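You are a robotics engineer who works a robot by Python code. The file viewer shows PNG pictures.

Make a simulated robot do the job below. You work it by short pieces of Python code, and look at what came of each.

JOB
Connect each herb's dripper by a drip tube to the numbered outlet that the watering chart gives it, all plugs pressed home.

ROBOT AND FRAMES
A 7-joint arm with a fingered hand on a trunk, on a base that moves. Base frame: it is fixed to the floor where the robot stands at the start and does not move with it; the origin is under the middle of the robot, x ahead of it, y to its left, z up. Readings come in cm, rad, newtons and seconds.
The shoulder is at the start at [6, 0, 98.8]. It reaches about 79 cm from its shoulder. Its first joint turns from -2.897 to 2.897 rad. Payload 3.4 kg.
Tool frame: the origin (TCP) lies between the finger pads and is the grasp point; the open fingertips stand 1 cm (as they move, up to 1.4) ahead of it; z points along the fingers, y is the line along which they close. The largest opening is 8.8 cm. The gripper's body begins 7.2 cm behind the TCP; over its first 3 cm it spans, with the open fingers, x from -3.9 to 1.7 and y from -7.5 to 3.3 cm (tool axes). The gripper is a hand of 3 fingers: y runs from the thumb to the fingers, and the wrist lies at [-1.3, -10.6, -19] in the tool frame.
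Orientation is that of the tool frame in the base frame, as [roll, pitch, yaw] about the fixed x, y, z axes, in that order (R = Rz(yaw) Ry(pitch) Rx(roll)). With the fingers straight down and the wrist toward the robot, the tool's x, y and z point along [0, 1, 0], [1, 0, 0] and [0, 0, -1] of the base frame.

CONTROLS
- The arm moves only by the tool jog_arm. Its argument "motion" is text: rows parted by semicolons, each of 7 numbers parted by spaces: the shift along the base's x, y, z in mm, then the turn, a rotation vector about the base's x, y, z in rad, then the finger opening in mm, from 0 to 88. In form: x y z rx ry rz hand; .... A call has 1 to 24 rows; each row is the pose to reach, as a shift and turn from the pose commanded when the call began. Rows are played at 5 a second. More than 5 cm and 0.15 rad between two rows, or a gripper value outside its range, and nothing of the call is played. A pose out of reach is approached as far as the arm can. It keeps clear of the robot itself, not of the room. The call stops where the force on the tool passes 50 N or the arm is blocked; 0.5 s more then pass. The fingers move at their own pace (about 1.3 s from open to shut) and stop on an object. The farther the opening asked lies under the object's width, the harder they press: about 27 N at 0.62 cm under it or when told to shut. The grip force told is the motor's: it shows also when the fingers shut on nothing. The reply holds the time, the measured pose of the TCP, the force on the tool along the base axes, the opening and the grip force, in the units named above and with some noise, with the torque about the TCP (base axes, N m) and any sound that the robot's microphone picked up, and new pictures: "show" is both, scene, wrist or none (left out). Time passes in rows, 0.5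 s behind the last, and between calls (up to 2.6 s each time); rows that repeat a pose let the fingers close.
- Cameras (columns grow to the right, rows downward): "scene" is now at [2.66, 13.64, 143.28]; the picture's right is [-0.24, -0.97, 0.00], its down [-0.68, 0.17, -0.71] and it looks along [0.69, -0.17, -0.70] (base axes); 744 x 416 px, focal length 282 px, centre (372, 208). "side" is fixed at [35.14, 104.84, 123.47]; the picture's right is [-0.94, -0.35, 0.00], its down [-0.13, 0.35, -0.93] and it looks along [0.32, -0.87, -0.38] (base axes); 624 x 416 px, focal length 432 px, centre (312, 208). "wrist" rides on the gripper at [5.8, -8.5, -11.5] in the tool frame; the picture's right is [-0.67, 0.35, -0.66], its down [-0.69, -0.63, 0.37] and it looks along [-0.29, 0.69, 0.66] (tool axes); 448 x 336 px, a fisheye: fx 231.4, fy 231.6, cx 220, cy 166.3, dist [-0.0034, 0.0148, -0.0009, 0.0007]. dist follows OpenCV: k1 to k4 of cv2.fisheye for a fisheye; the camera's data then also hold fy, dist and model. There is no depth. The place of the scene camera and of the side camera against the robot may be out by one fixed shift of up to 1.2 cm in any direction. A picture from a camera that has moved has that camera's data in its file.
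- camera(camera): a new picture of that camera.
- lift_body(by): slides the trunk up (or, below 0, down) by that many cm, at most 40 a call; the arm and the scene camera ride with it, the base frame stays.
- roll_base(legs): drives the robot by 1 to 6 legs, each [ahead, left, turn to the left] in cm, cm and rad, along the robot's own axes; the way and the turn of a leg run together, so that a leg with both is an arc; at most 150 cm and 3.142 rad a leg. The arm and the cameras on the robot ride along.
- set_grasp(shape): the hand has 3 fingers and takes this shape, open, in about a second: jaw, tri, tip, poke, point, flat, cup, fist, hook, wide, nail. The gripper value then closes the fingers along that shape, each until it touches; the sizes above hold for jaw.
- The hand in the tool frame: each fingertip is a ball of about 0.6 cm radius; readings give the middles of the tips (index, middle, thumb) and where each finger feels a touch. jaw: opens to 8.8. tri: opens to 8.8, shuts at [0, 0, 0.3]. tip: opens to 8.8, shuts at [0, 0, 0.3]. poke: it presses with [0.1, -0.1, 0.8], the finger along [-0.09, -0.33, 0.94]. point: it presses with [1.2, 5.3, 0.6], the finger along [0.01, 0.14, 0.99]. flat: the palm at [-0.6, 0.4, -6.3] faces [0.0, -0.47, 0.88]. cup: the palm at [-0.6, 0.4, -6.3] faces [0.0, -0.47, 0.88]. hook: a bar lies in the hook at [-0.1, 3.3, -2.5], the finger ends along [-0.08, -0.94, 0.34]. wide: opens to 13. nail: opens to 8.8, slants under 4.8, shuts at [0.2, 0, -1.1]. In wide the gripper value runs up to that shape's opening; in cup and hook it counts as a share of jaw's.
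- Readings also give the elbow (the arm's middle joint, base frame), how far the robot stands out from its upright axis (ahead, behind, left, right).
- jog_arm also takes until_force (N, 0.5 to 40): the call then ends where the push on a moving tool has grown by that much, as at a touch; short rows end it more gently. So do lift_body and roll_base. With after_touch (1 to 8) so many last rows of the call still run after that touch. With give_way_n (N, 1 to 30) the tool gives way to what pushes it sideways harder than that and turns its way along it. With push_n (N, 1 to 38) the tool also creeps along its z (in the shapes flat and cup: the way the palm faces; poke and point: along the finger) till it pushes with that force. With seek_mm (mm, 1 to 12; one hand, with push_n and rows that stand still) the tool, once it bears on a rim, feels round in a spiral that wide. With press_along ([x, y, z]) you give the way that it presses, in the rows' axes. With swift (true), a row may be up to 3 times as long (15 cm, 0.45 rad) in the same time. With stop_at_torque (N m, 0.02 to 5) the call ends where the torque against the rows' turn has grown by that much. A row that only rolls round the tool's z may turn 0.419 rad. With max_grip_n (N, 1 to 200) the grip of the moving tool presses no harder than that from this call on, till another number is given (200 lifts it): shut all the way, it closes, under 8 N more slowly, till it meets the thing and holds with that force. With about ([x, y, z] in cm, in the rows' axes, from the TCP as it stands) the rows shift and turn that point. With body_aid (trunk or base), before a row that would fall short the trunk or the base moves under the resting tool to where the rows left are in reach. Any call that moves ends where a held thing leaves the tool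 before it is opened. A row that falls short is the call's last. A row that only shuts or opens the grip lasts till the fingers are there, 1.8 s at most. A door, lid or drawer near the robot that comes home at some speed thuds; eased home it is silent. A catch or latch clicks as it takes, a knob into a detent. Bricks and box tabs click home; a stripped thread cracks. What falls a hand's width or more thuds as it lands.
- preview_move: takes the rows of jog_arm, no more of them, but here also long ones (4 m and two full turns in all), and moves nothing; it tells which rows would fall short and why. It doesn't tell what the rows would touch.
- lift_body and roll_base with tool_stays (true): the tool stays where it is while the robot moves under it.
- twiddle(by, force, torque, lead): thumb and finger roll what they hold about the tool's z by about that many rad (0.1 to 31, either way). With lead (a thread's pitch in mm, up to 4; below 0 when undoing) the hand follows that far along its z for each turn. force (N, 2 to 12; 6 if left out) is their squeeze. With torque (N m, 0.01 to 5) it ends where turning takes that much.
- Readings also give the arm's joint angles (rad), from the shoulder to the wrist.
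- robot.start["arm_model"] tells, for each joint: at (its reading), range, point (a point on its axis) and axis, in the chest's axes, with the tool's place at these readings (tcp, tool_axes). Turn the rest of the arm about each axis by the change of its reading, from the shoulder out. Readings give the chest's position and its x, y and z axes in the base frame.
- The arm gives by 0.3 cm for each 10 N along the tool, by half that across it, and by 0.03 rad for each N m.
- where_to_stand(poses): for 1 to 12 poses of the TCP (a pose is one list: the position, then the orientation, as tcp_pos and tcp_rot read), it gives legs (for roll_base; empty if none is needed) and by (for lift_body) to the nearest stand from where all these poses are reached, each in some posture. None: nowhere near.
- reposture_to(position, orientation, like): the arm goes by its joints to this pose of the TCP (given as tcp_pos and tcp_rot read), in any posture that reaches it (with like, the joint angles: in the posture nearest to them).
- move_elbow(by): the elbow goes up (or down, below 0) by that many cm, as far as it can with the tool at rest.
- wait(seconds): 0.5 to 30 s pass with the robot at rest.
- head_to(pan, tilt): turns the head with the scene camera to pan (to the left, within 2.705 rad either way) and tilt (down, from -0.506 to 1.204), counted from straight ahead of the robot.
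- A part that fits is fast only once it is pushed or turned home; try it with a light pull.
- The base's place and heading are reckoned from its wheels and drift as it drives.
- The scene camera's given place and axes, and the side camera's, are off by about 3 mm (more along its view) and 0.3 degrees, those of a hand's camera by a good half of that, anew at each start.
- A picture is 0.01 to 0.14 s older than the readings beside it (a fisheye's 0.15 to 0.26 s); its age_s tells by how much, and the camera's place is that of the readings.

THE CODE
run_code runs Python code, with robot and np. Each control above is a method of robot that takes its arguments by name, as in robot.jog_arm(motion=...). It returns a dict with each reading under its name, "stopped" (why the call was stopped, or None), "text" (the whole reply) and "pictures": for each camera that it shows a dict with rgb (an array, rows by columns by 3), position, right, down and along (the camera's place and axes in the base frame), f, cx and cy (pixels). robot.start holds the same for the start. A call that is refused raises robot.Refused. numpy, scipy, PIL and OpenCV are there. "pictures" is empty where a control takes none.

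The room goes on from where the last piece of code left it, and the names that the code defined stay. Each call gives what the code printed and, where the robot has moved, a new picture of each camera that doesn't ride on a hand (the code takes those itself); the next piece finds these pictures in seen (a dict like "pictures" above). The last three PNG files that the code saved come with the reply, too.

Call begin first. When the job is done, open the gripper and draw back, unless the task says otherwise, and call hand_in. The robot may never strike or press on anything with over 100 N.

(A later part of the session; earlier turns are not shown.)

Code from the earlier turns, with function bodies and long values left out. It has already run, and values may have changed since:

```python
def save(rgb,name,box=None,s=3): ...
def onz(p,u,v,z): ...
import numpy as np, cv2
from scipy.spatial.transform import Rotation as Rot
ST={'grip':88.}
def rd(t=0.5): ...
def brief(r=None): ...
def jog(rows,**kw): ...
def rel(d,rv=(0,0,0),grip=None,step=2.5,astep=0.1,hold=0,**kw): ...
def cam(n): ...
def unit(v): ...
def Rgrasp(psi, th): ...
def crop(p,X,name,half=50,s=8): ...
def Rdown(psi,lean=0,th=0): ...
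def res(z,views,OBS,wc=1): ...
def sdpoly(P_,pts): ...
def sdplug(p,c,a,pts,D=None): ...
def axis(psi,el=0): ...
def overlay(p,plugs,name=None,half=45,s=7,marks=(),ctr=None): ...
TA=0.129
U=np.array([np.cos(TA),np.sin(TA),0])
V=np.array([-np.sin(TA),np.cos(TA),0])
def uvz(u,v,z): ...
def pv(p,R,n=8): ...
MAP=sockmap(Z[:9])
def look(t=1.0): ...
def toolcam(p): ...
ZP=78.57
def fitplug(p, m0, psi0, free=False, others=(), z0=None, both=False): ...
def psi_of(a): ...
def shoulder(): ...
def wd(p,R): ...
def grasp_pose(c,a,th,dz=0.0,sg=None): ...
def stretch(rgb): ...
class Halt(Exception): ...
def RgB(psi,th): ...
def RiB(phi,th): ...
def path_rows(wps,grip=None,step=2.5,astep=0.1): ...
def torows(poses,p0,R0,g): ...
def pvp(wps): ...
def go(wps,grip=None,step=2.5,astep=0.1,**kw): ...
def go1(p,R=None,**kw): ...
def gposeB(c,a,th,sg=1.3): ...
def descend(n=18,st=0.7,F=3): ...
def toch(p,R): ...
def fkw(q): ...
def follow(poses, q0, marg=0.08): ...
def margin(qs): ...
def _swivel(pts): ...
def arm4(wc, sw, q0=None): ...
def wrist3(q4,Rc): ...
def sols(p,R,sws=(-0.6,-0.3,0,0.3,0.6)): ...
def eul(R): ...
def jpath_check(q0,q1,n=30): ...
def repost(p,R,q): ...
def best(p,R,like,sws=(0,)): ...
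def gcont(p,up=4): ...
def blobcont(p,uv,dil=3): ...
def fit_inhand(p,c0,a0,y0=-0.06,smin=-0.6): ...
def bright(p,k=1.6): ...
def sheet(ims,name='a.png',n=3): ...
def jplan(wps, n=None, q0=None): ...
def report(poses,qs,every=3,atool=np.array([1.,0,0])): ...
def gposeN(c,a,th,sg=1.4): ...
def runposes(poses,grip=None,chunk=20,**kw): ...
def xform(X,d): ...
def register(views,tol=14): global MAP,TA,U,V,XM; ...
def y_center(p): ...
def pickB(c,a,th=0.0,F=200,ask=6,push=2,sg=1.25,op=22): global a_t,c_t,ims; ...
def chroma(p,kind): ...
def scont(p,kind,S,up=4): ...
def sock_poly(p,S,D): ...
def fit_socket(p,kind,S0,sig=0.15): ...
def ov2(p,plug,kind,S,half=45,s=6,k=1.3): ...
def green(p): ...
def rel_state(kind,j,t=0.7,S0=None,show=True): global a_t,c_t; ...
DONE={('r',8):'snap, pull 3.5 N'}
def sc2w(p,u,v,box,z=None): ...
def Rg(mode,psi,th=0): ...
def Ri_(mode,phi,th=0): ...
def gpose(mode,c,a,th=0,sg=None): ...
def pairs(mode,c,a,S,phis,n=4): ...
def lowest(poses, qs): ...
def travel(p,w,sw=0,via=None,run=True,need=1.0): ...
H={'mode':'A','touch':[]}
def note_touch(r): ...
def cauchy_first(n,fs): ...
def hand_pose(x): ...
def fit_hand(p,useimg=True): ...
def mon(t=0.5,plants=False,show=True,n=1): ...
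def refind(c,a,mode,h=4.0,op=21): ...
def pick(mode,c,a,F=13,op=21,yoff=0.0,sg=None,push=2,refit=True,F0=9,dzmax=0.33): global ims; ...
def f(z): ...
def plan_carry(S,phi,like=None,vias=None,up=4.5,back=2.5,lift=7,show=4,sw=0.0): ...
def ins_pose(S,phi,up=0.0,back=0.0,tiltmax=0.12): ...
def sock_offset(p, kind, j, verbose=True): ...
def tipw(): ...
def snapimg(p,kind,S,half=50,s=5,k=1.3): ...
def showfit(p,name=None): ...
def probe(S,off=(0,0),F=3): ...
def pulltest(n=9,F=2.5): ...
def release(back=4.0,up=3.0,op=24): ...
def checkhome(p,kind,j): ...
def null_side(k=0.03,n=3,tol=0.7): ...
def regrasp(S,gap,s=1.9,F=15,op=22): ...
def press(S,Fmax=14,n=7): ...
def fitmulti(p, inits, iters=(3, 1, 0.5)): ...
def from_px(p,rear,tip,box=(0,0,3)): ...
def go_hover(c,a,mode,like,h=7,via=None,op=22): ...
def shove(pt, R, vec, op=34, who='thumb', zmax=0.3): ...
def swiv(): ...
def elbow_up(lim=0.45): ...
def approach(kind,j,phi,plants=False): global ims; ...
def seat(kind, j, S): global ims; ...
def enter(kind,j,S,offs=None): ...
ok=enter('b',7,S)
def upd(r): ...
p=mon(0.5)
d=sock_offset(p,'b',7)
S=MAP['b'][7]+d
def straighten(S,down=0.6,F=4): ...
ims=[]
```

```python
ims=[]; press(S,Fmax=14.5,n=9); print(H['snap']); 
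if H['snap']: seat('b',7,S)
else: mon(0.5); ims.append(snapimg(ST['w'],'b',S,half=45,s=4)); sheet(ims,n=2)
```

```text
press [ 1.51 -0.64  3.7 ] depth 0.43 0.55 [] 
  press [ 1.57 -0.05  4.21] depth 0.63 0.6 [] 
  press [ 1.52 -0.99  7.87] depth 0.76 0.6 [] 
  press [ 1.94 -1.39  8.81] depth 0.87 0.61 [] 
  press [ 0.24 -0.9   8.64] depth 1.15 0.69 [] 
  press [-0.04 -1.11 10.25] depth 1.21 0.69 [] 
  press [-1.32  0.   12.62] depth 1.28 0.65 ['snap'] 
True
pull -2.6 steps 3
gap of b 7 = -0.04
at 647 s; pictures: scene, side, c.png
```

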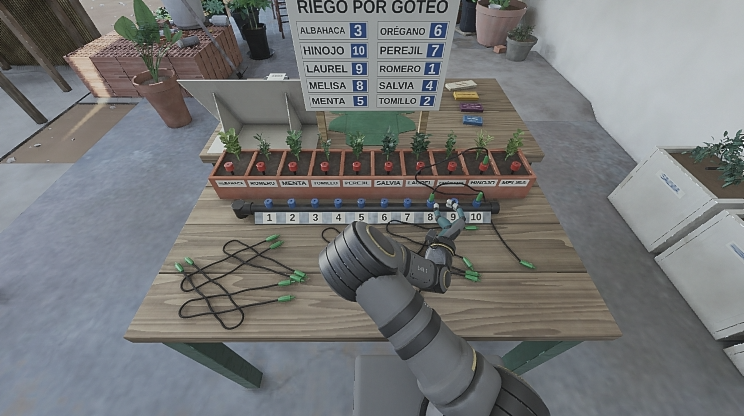

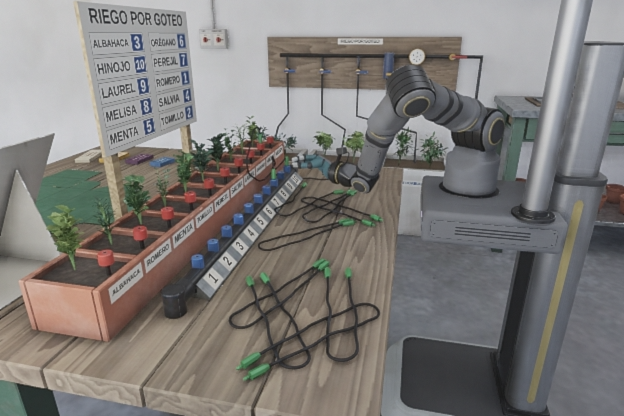

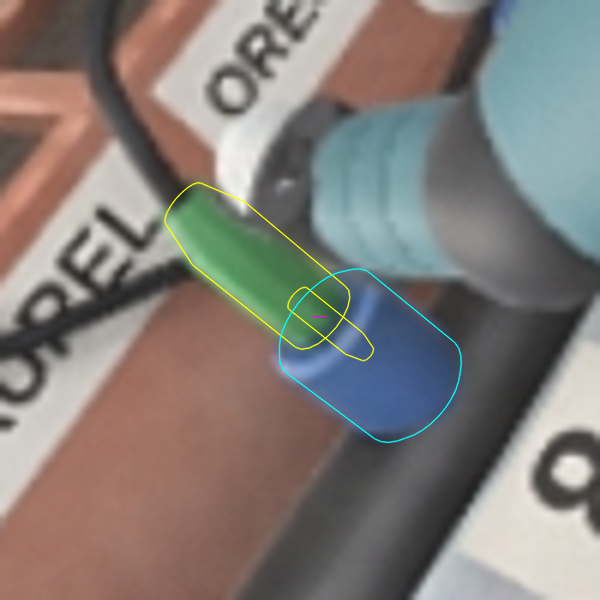

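```python
r=rel(-U*2+[0,0,9]); look(0.5); elbow_up()
SCp=cam('scene'); box=crop(SCp,[80,-25,80],'c.png',70,7); print(box)
m=onz(SCp,527,264,ZP); t=onz(SCp,535,268,ZP); a=unit(t-m); c=m+a*1.5; print(c,psi_of(a))
O=pairs('B',c,a,MAP['r'][9],(-0.45,-0.7,-0.2),2); O3=pairs('A',c,a,MAP['r'][9],(0.2,0,-0.2),2); print(ST['q'])
```

```text
swivel -0.24 [-0.65  0.44 -0.58  2.48  0.53 -1.22  1.61]
(429, 164, 7)
[ 71.01 -32.78  78.57] -2.0676883778849504
wd grasp 54.8 54.9 ins [52.4, 49.7, 56.4]
A 1.62 phi 0.2 g [ 0.68  0.5   0.    2.13 -0.24 -0.14  0.2 ] 0 i [ 0.48  1.06  0.    1.32 -0.05 -0.81  1.61]
A 1.69 phi 0.2 g [ 0.08  0.61 -0.64  2.13 -1.02 -0.33  1.21] -0.35 i [ 0.48  1.06  0.    1.32 -0.05 -0.81  1.61]
wd grasp 34.0 34.2 ins [49.6, 49.5, 50.5]
[-0.65  0.44 -0.58  2.48  0.53 -1.22  1.61]
at 651 s; pictures: scene, side, c.png
```

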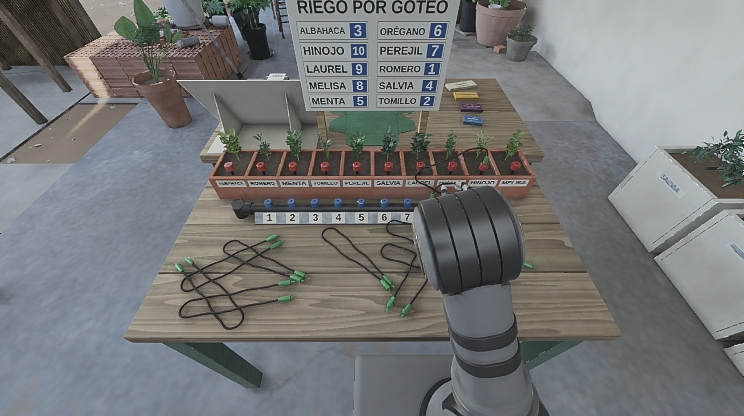

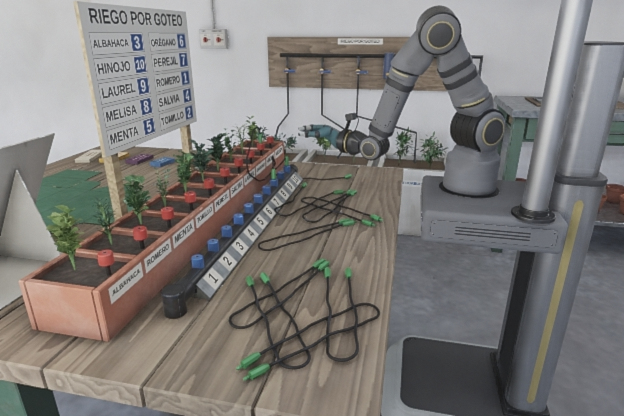

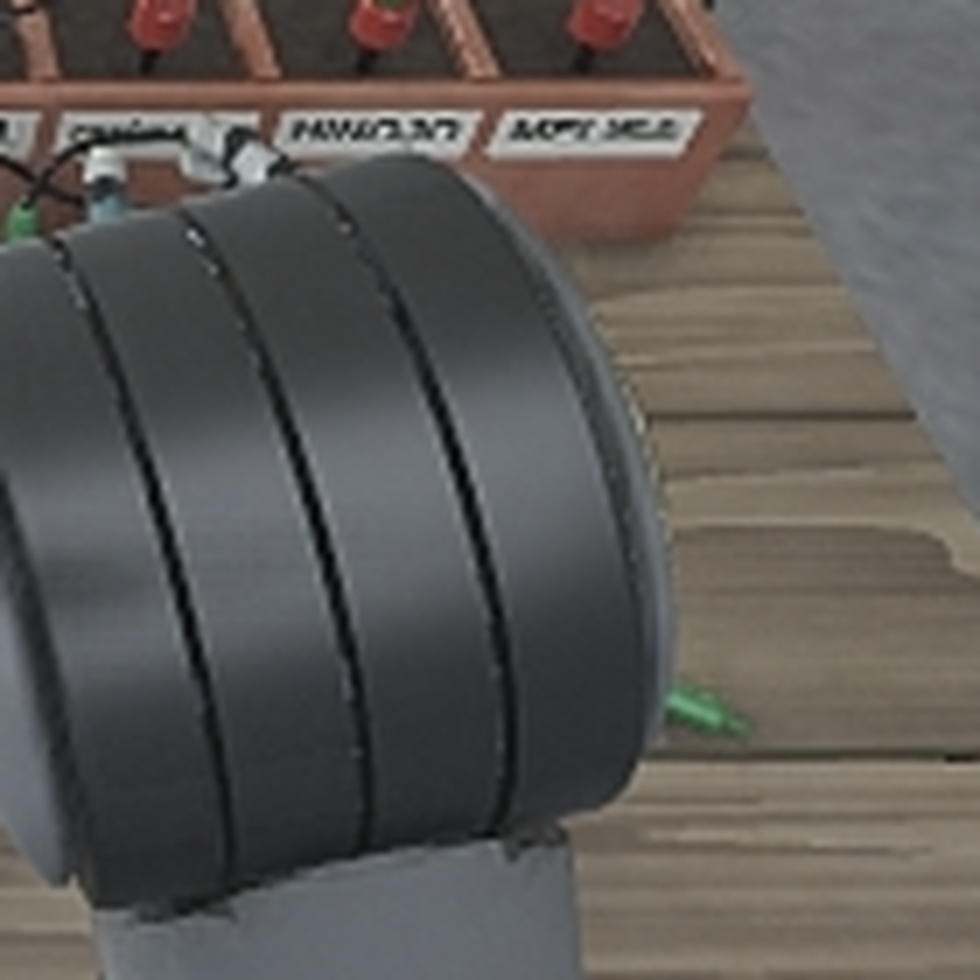

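```python
c,a=from_px(SCp,(665,698),(750,730),box)
p=go_hover(c,a,'A',[-0.24,-0.14,0.2],h=9,via=uvz(73,-32,98)); save(bright(p,1.2)['rgb'],'a.png',None,2.5)
c,a,e,fr=fitplug(p,c-a*1.5,psi_of(a)); c,a=refind(c,a,'A'); brief()
```

```text
travel rows 17 clear 11.9 end [ 70.51 -34.33  87.57]
refind [ 71.09 -33.18  78.57] -1.972 0.12 1.0
{'stopped': None, 'tcp_pos': [70.53, -34.46, 82.58], 'tcp_rot': [-3.136, -0.002, 1.165], 'wrist_force': [-0.6, 0.0, 0.2], 'moment': [0.0, -0.01, 0.04], 'width': 2.07, 'grip_force': 0.1, 'joint angles': [0.035, 0.588, -0.846, 2.093, -1.419, -0.501, 1.464]} {'mean force': [-0.11, 0.36, 0.17]}
at 659 s; pictures: scene, side, a.png, b.png
```

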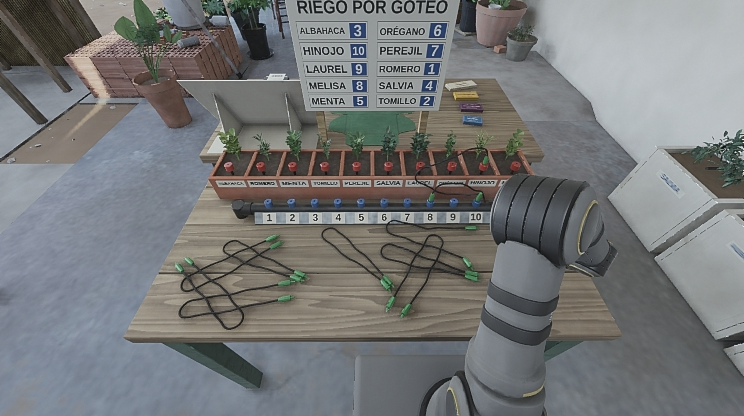

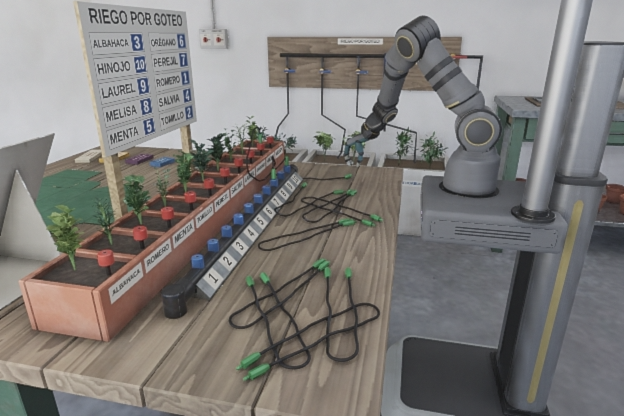

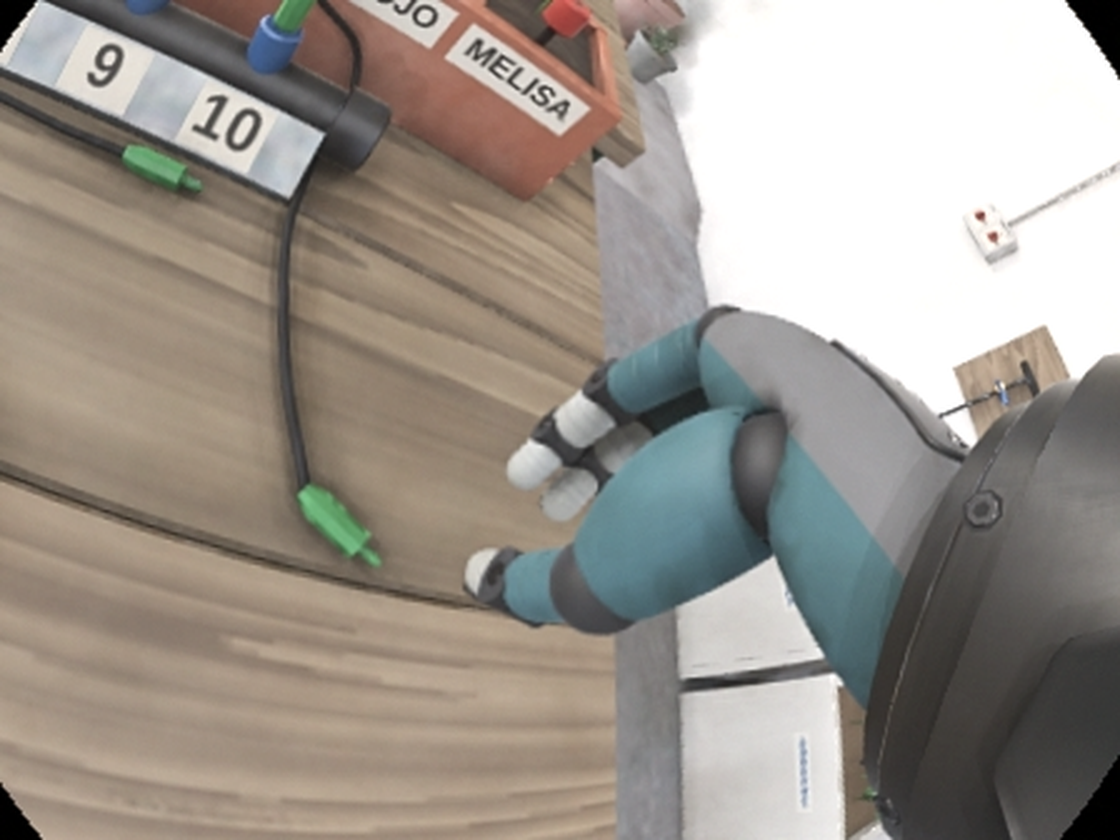

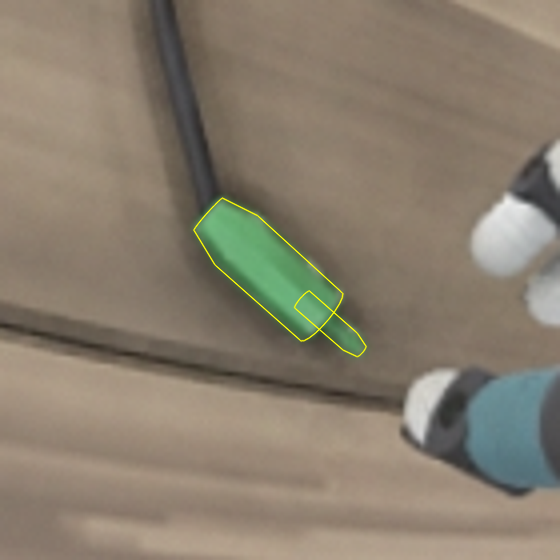

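```python
c,a=pick('A',c,a)
R0=ST['R'].copy(); R1=Rgrasp(-1.6,0)
print(wd(uvz(84,-53,81.5),R1))
r=go([(uvz(72,-49,81.2),R0),(uvz(79,-53.5,81.2),R1),(uvz(85,-54,81.5),R1)],step=1.6); print(r['wrist_force'])
p=mon(0.5); sheet(ims,n=4); save(bright(p,1.2)['rgb'],'b.png',None,2.5); crop(cam('scene'),uvz(85,-38,80),'c.png',60,7)
```

```text
fit [ 0.11 -0.09  0.  ] -0.016 0.2 0.73
down dz 0.11 tool [-1.72 -0.09  0.41] [-1. -0. -0.] [0.03, 0.34, 0.85] [[0.81, 1.81, 0.97], None, None] [None, None, [0.26, -2.03, 0.91]]
shut 0.49 9.2 [[0.47, 0.5, 0.42], [-0.92, 0.63, 0.33], [0.04, -0.72, 0.36]] None
t 669 w 0.49 g 8.9 x [ 1.76 -0.08  0.51 -0.01  0.06  0.21] tip [-2.83 -0.04  0.33] (0.3, 53, np.float64(-0.07), np.float64(-0.07)) 
t 670 w 0.56 g 13.1 x [ 1.71 -0.08  0.49 -0.01  0.1   0.19] tip [-2.78 -0.04  0.23] (0.26, 55, np.float64(-0.07), np.float64(-0.05)) 
56.874468996264596
[0.0, -0.4, -0.5]
t 676 w 0.57 g 12.9 x [ 1.68 -0.07  0.49  0.02  0.11  0.15] tip [-2.74 -0.12  0.19] (0.27, 53, np.float64(-0.07), np.float64(0.0))
at 676 s; pictures: scene, side, a.png, b.png, c.png
```

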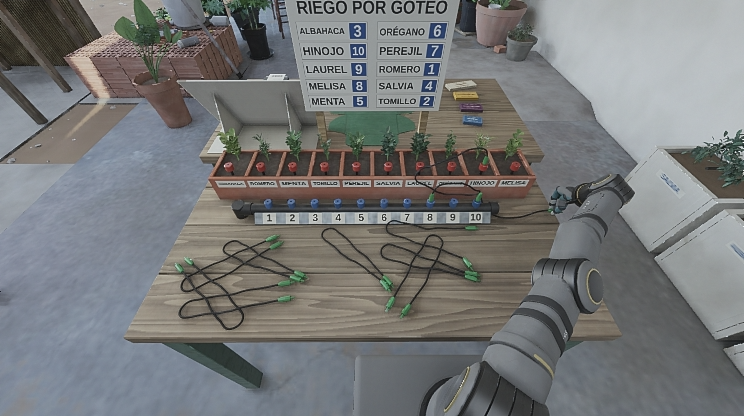

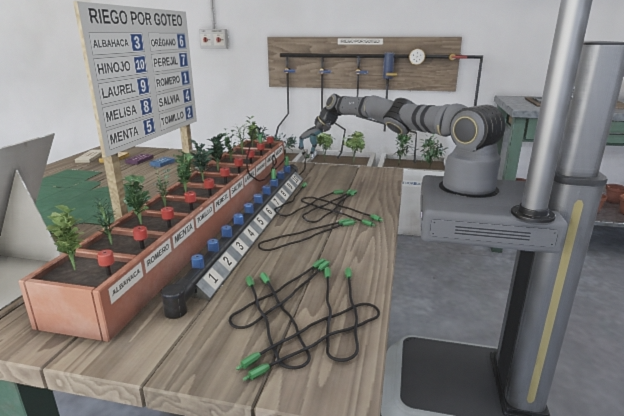

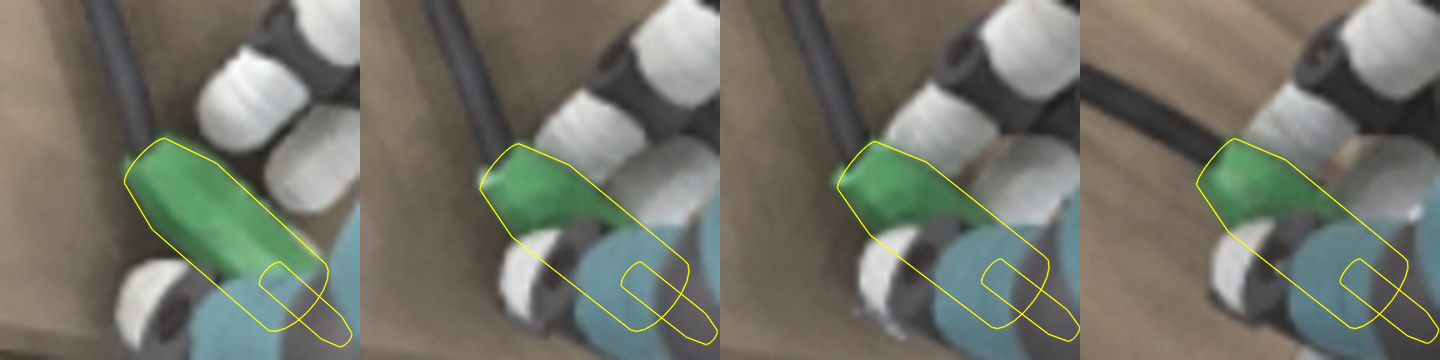

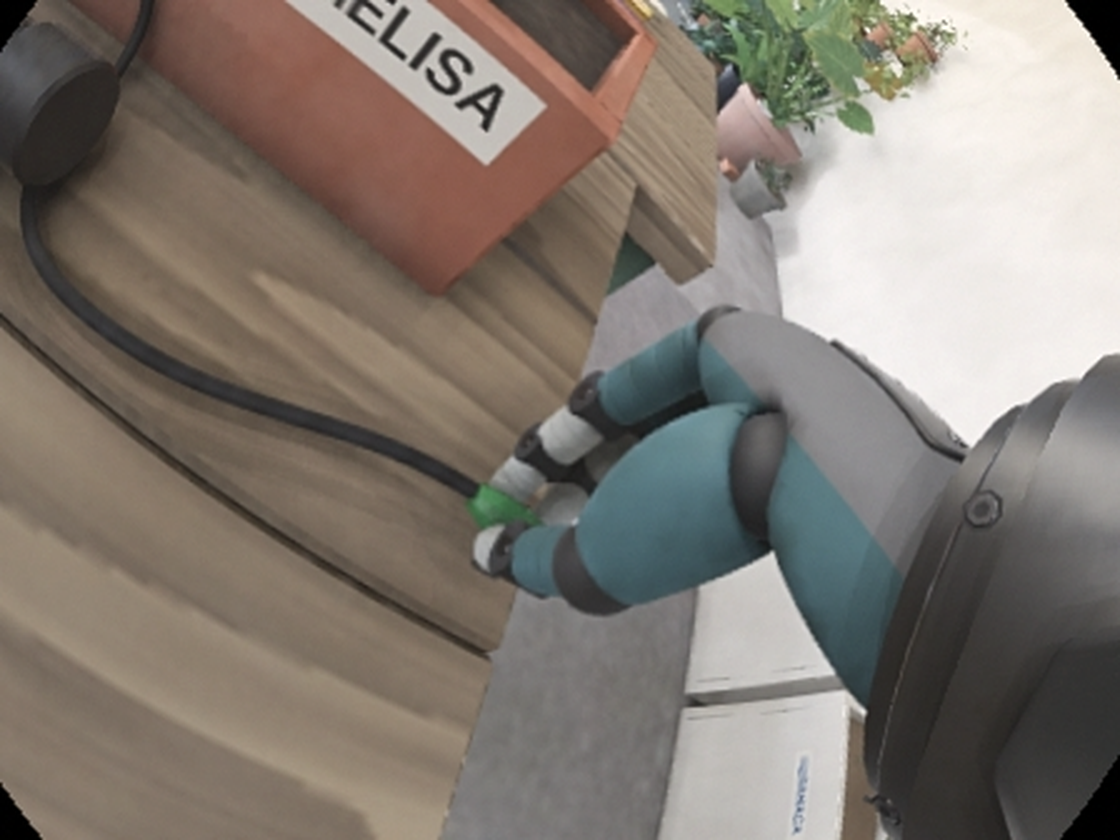

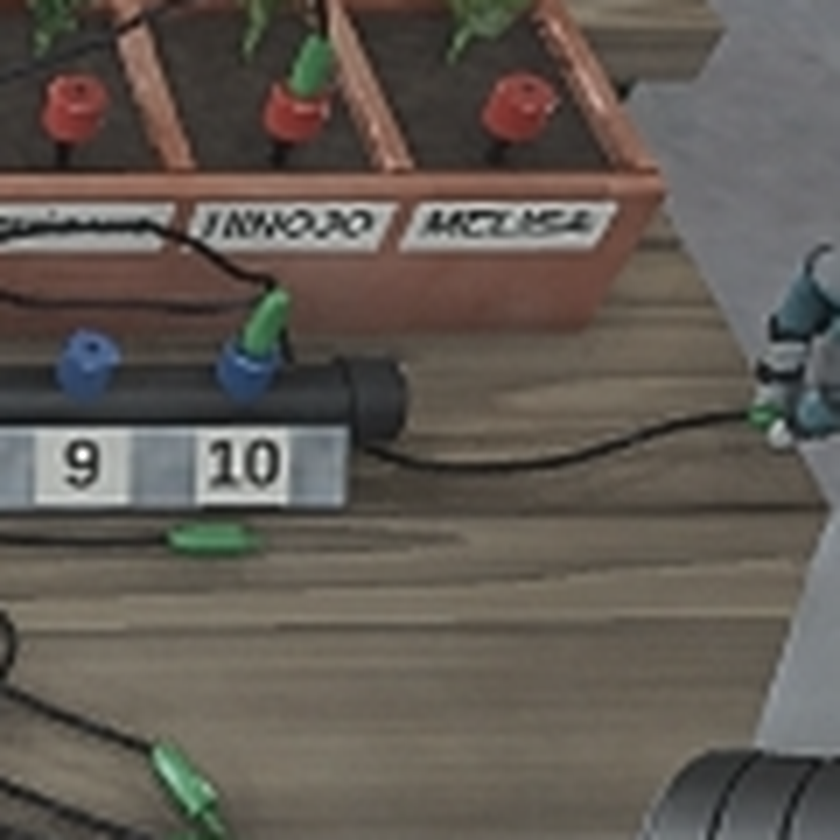

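```python
for ln in (0.5,-0.5): print(ln,wd(uvz(91,-58,82),R1@Rot.from_rotvec([ln,0,0]).as_matrix()))
R2=Rgrasp(-1.5,0)@Rot.from_rotvec([-0.6,0,0]).as_matrix()
R2=Rot.from_rotvec(V*0+axis(TA-0.0)*0.45).as_matrix()@R2 if False else R2
for th in (0,0.3,0.6):
    print(th,wd(uvz(91,-58,82),Rgrasp(-1.5,th)@Rot.from_rotvec([-0.6,0,0]).as_matrix()),wd(uvz(91,-58,82),Rgrasp(-1.2,th)@Rot.from_rotvec([-0.6,0,0]).as_matrix()),wd(uvz(91,-58,82),Rgrasp(-1.9,th)@Rot.from_rotvec([-0.6,0,0]).as_matrix()))
```

```text
0.5 74.19034908149997
-0.5 59.54143961242005
0 60.38424932146452 65.30357209715817 56.09028697447013
0.3 58.3949120724281 62.71481861384404 55.389921854371366
0.6 56.7490773384972 60.44270739934002 55.034278312231784
at 676 s; pictures: none, as the robot has not moved
```

```python
R2=Rgrasp(-1.9,0.15)@Rot.from_rotvec([-0.6,0,0]).as_matrix(); print(pvp([(uvz(85,-55,82),R2),(uvz(91,-58,82),R2)]))
r=go([(uvz(85,-55,82),R2)],step=1.6,astep=0.1)
try: r=go([(uvz(91,-58,82),R2)],step=0.5,until_force=3)
except Halt as e: print(e)
ims=[]; p=mon(0.5); print(ST['r']['mean force']); save(bright(p,1.2)['rgb'],'b.png',None,2); crop(cam('scene'),uvz(85,-40,80),'c.png',60,7)
```

```text
every row is in reach
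t 682 w 0.62 g 13.2 x [ 1.9  -0.07  0.43  0.    0.08  0.37] tip [-2.97 -0.08  0.18] (0.26, 50, np.float64(-0.07), np.float64(-0.01)) 
[-0.2, 0.12, 0.06]
at 682 s; pictures: scene, side, b.png, c.png
```

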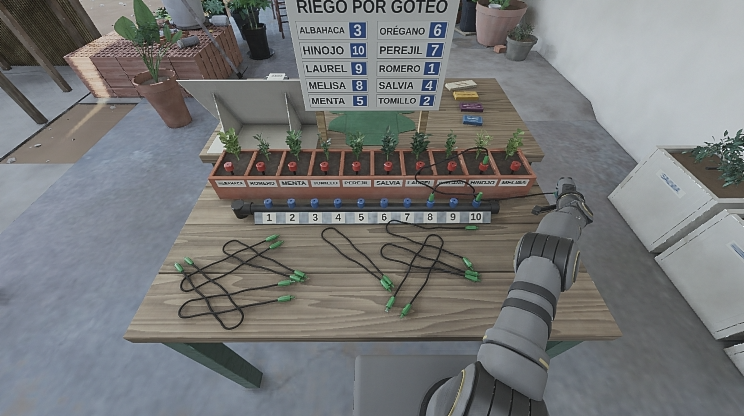

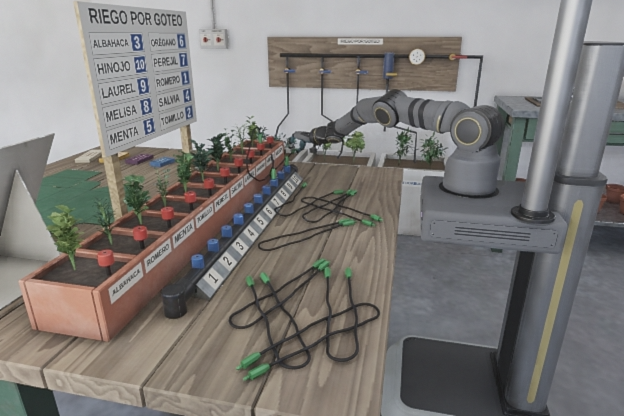

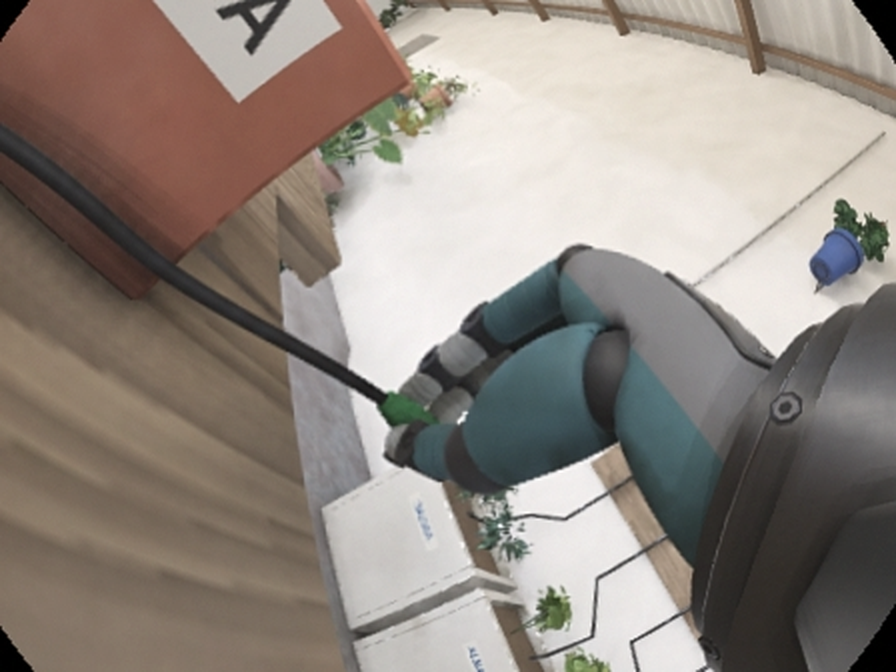

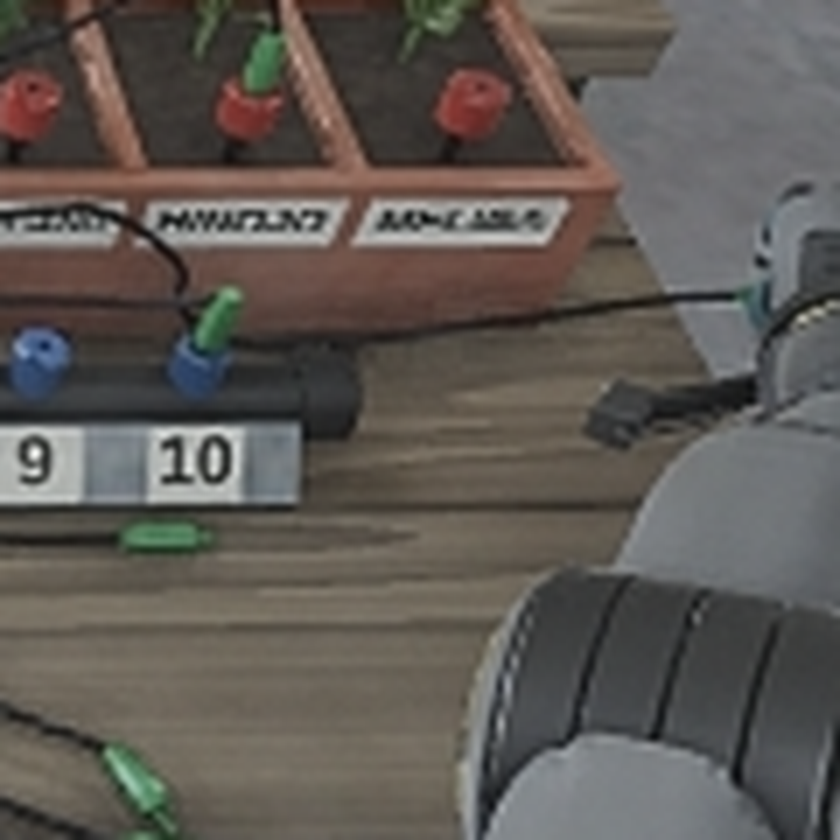

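```python
print(ST['q'],swiv())
tp,R=ins_pose(MAP['r'][9],0.1,4.5,2.5)
wps=[(uvz(87,-55,90),R2),(uvz(88,-50,97),Rot.from_rotvec(Rot.from_matrix(R@R2.T).as_rotvec()*0.55).as_matrix()@R2),(tp,R)]
print(pvp(wps)); ims=[]
r=go(wps,step=2); print(ST['q'])
S=approach('r',9,0.1,plants=True); sheet(ims); save(bright(ST['w'],1.2)['rgb'],'b.png',None,2); crop(cam('side'),S,'c.png',30,14)
```

```text
[ 0.53  1.38 -0.43  0.76 -0.68 -0.38  0.86] -0.4267791844287597
every row is in reach
[ 0.54  0.87  0.09  1.52  0.08 -0.86  1.47]
t 690 w 0.43 g 13.5 x [ 1.72 -0.04  0.52 -0.04  0.13  0.1 ] tip [-2.77  0.06  0.16] (0.19, 56, np.float64(-0.04), np.float64(-0.07)) 
   offset [-0.    0.21 -0.08] holes ['r9'] outlines ['r9'] 0.1
t 693 w 0.50 g 12.5 x [ 1.75 -0.03  0.59 -0.05  0.18 -0.12] tip [-2.78  0.12  0.1 ] (0.15, 60, np.float64(-0.01), np.float64(-0.1)) 
   offset [ 0.05  0.16 -0.01] holes [] outlines ['r9'] 0.08
tip-S [-0.06  0.02  0.78] plug axis [-0.11 -0.06 -0.99] F [-0.13, -0.14, -0.11]
at 693 s; pictures: scene, side, a.png, b.png, c.png
```

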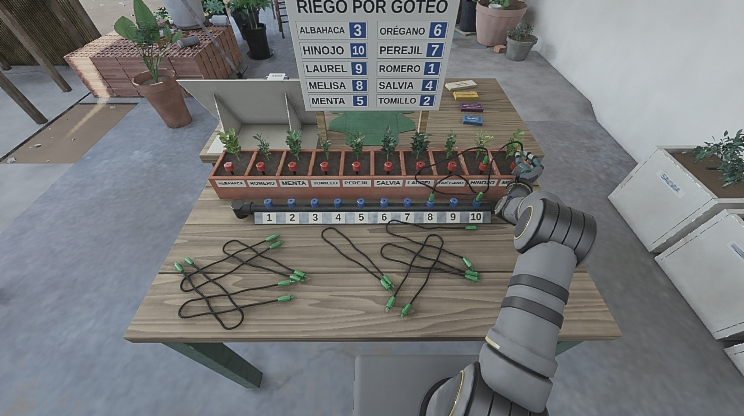

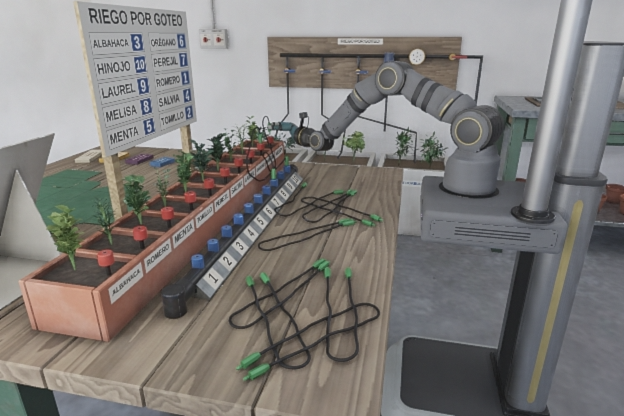

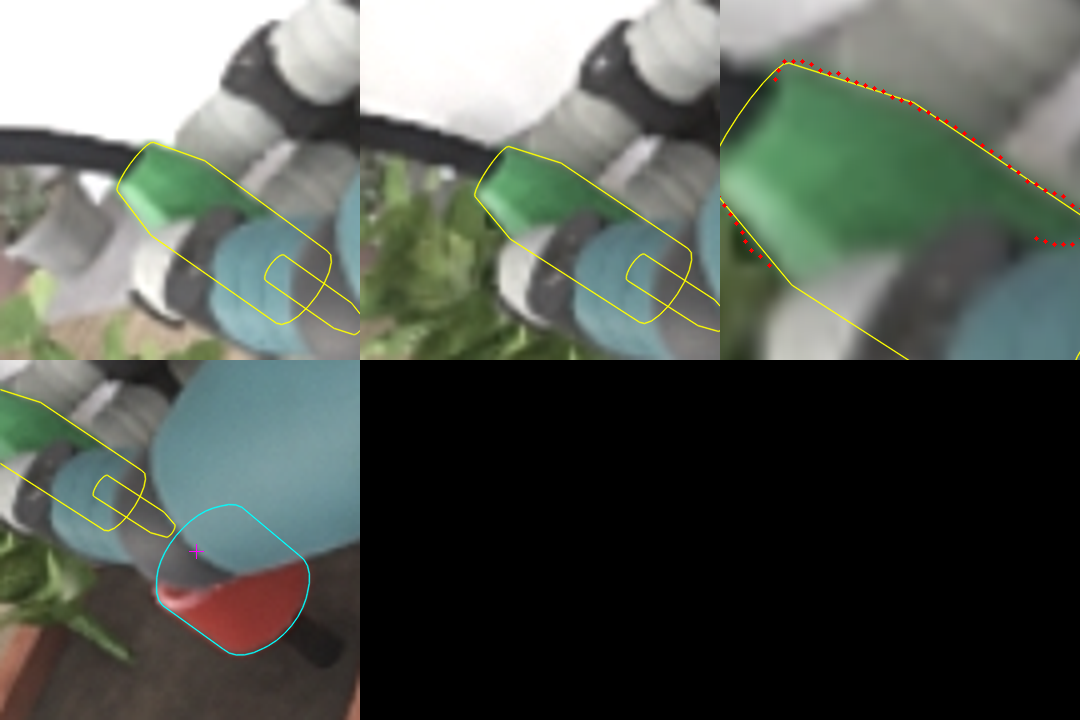

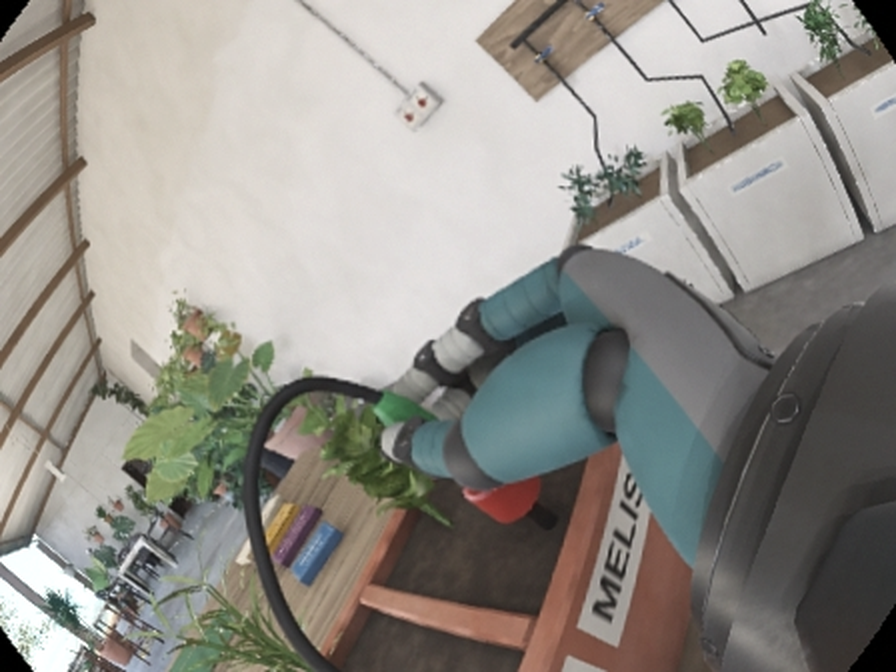

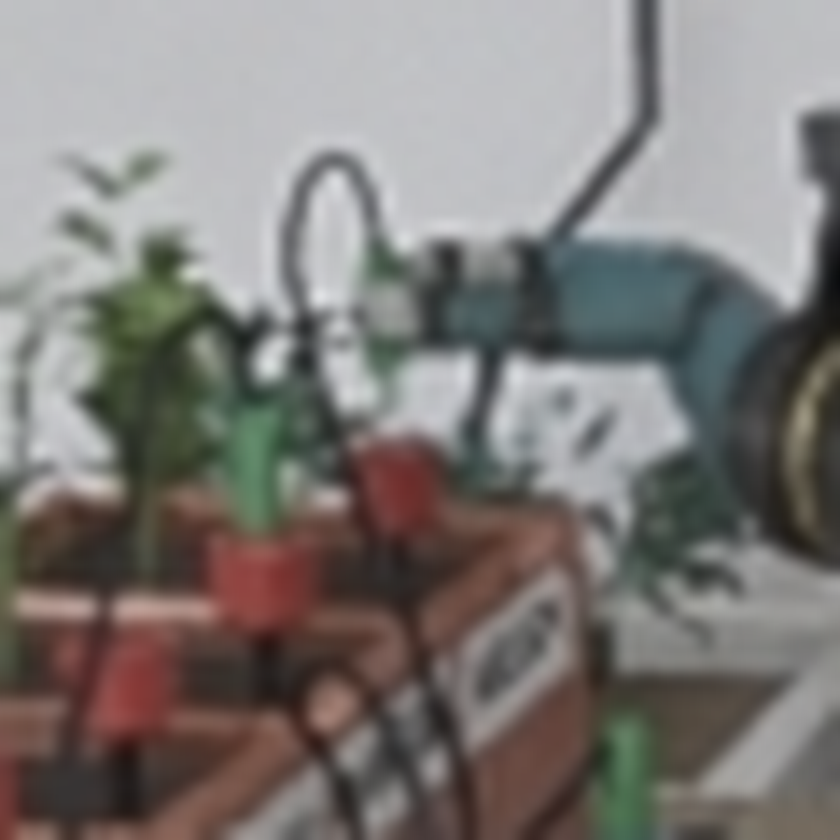

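```python
def finish(kind,j,S,shift=(0,0,0),offs=None):
    global ims
    ims=[]; S1=S+np.array(shift,float)
    ok=enter(kind,j,S1,offs)
    if not ok: sheet([showfit(ST['w'])],n=1); crop(cam('side'),S,'c.png',30,14); raise Halt('not in')
    if not H.get('snap'):
        tilt=np.linalg.norm((ST['R']@H['a'])[:2])
        if (S-tipw())[2]<0.5 or tilt>0.08: straighten(S1,down=0.4)
    seat(kind,j,S)
finish('r',9,S,-U*0.12)
```

```text
probe off [0. 0.] -> tip-S [-0.05 -0.09 -0.52] F [-0.06, -0.45, 2.17] w 0.5 stopped  
  straighten by [-0.26 -0.07]
t 699 w 0.49 g 12.5 x [ 1.69 -0.02  0.59 -0.05 -0.    0.12] tip [-2.76  0.11  0.6 ] (0.16, 60, np.float64(-0.01), np.float64(-0.12)) 
  tip-S [ 0.27 -0.01 -0.52] axis [ 0.06 -0.01 -1.  ] [0.25, 1.14, 4.48]
  side force [ 0.35 -0.25  4.84]
  press [ 0.68 -0.02  8.53] depth 0.49 0.51 [] 
  press [ 0.13 -0.21 11.18] depth 0.52 0.52 [] 
  press [ 0.18 -0.13 13.03] depth 0.59 0.52 [] 
  press [ 1.03 -0.85 14.66] depth 0.68 0.57 [] 
gap of r 9 = 0.26
   offset [ 0.04  0.18 -0.01] holes [] outlines ['r9'] 0.34
regrasp 0.62 [[0.82, 0.31, 0.32], [-0.91, 0.51, 0.24], [0.04, -0.75, 0.3]] [0.11, 0.96, 0.12] 
  side force [ 0.36 -1.18  0.01]
  press [ 0.59 -0.42  0.53] depth 0.94 0.57 [] 
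  press [ 0.65 -0.59  3.1 ] depth 1.02 0.57 [] 
  press [ 0.79 -0.46  5.2 ] depth 1.22 0.52 [] 
  press [ 0.95 -1.39  8.1 ] depth 1.20 0.54 [] 
  press [ 0.95 -0.77  9.16] depth 1.34 0.57 [] 
  press [ 1.01 -0.19 10.71] depth 1.57 0.56 [] 
gap of r 9 = -0.03
Traceback (most recent call last):
  File "code90", line 11, in <module>
    finish('r',9,S,-U*0.12)
    ~~~~~~^^^^^^^^^^^^^^^^^
  File "code90", line 10, in finish
    seat(kind,j,S)
    ~~~~^^^^^^^^^^
Halt: gap -0.03
at 735 s; pictures: scene, side, a.png
```

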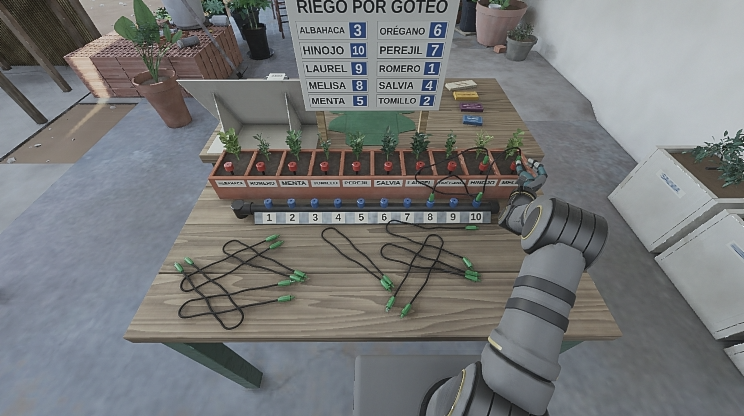

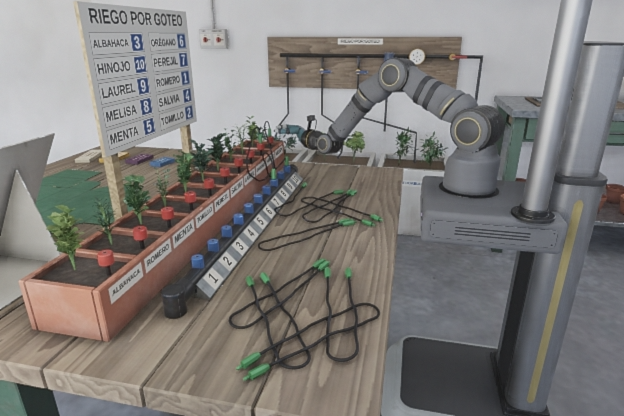

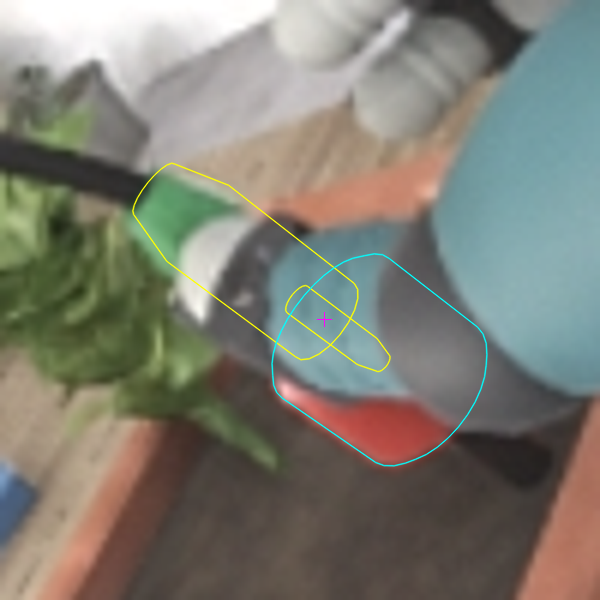

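```python
HEARD=[]
_upd0=upd
def upd(r):
    if r.get('heard'):
        HEARD.append((r.get('time_s'),r['heard'])); print('   ** heard',r['heard'],r.get('time_s'))
        if 'snap' in r['heard']: H['snap']=True
    return _upd0(r)
p=look(); S=MAP['r'][9]+sock_offset(p,'r',9)
regrasp(S,0.0,s=1.7,F=18); press(S,Fmax=14,n=6); print(H['snap'])
fz=pulltest(F=3.5); p=release(back=6,up=3); sheet([checkhome(p,'r',9)],n=1)
```

```text
offset [-0.01  0.07 -0.02] holes [] outlines ['r9'] 1.17
regrasp 0.62 [[0.15, 0.2, 0.43], [-0.77, 0.53, 0.5], [0.06, -0.79, 0.26]] [-0.07, -0.59, 0.39] 
  side force [-1.53 -1.69  3.2 ]
  press [-0.43 -0.77  5.65] depth 1.00 0.58 [] 
  press [-0.83 -1.32  8.36] depth 1.02 0.58 [] 
  press [-0.83 -1.08  9.68] depth 1.15 0.57 [] 
  press [-1.93 -1.3  11.73] depth 1.14 0.58 [] 
  press [-5.49 -0.84 12.7 ] depth 1.52 0.44 [] 
False
pull -1.57 steps 9
gap of r 9 = -0.02
at 766 s; pictures: scene, side, a.png
```

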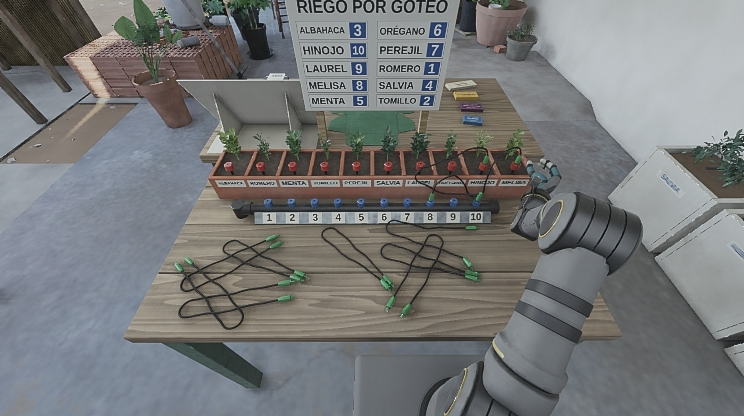

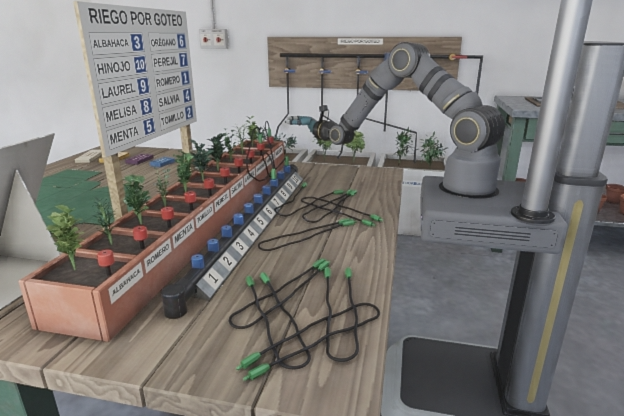

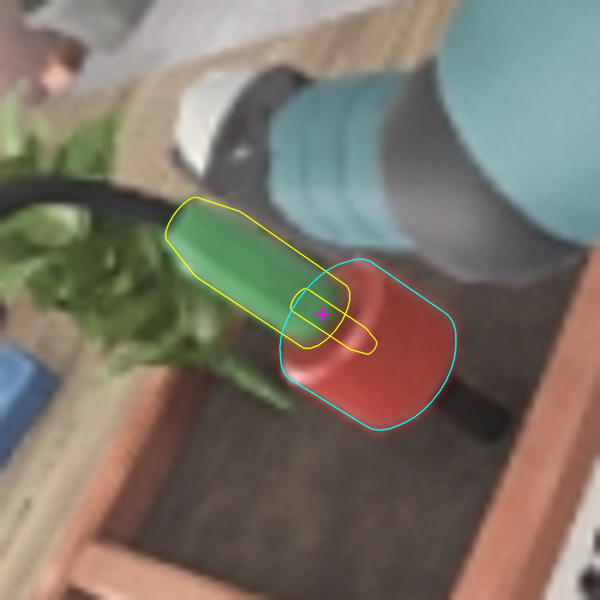

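```python
S=MAP['r'][9]+sock_offset(p,'r',9); h=unit(ST['R'][:,2]*[1,1,0])
r=go1(S+[0,0,2.2]-h*3.2,step=1.5)
regrasp(S,0.0,s=1.6,F=14)
for i in range(7):
    r=jog([[0,0,1.0,0,0,0,0]]); rr=rd(0.5); print(rr['mean force'],rr['tcp_pos'][2],rr.get('touch'))
    if rr['mean force'][2]<-4: break
fz=rr['mean force'][2]; jog([[0,0,max(-3,fz*0.6),0,0,0,0]])
p=release(back=6,up=3); sheet([checkhome(p,'r',9)],n=1)
```

```text
offset [-0.02  0.08 -0.06] holes [] outlines ['r9'] 0.08
regrasp 0.91 [[0.39, 0.56, 0.37], [-0.93, 0.6, 0.5], [-0.02, -0.68, 0.28]] [-0.44, -0.5, 0.2] 
  side force [-0.38 -0.13  0.23]
[-0.31, -0.63, -0.42] 92.09 [[0.43, 0.47, 0.33], [-0.89, 0.63, 0.46], [0.02, -0.75, 0.31]]
[-0.16, -0.34, -2.74] 92.11 [[0.44, 0.41, 0.41], [-0.82, 0.53, 0.4], [-0.06, -0.75, 0.28]]
[-0.7, -0.16, -3.56] 92.15 [[0.4, 0.35, 0.37], [-0.91, 0.49, 0.39], [-0.11, -0.81, 0.42]]
[-1.07, -0.48, -6.89] 92.26 [[0.46, 0.39, 0.42], [-0.89, 0.48, 0.41], [-0.09, -0.82, 0.4]]
gap of r 9 = 0.05
at 785 s; pictures: scene, side, a.png
```

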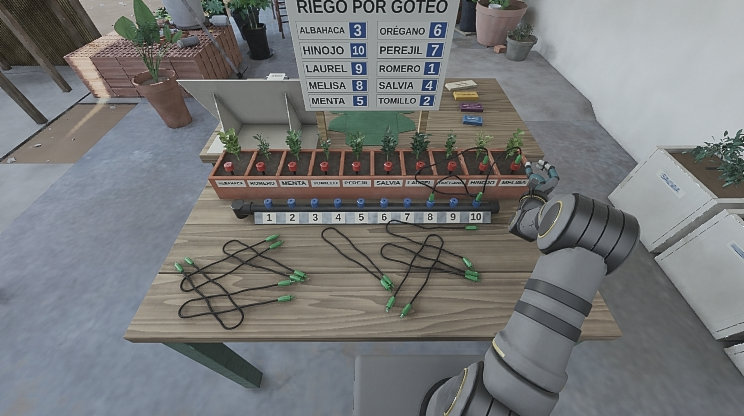

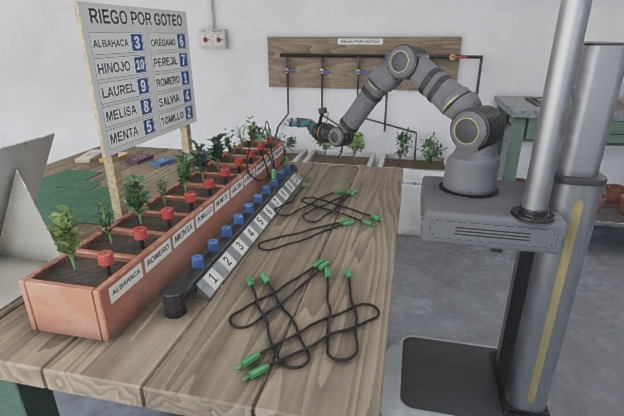

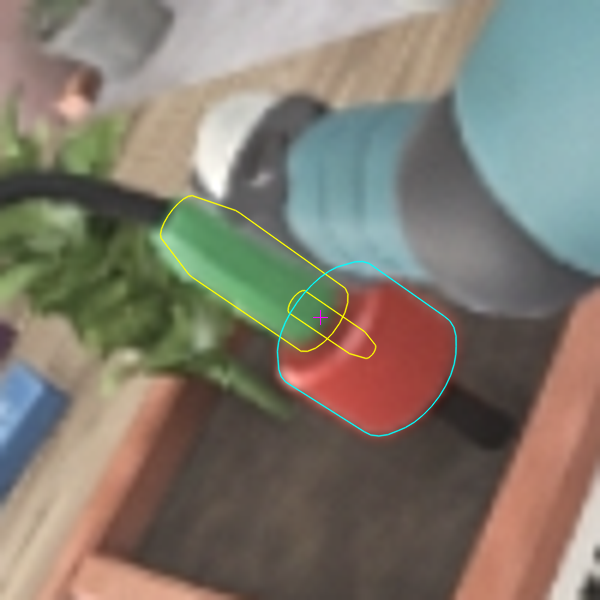

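```python
DONE[('r',9)]='no snap logged; flush, pull 6.9 N'
r=rel(-U*5+[0,0,6]); look(0.5)
R=Rdown(-1.44,0.35); tp=uvz(70,-30,103); q=best(tp,R,[0,0.8,0]); print(ST['q'],q)
travel(tp,q[4:],0,via=uvz(76,-40,103)); p=look(); save(bright(p,1.2)['rgb'],'b.png',None,3)
R=Rdown(-1.44-0.6,0.0); tp=uvz(62,-52,103); q=best(tp,R,ST['q'][4:]); travel(tp,q[4:],0,via=uvz(66,-42,103)); elbow_up()
SCp=cam('scene'); box=crop(SCp,[75,-4,80],'c.png',100,6); print(box)
```

```text
[ 0.67  0.58  0.11  1.91 -0.04 -0.94  1.59] [ 0.47  0.17  0.    1.6   0.15  1.11 -0.52]
travel rows 22 clear 13.7 end [ 73.15 -21.2  103.  ]
travel rows 13 clear 22.4 end [ 67.9  -44.01 103.  ]
(325, 141, 6)
at 797 s; pictures: scene, side, b.png, c.png
```

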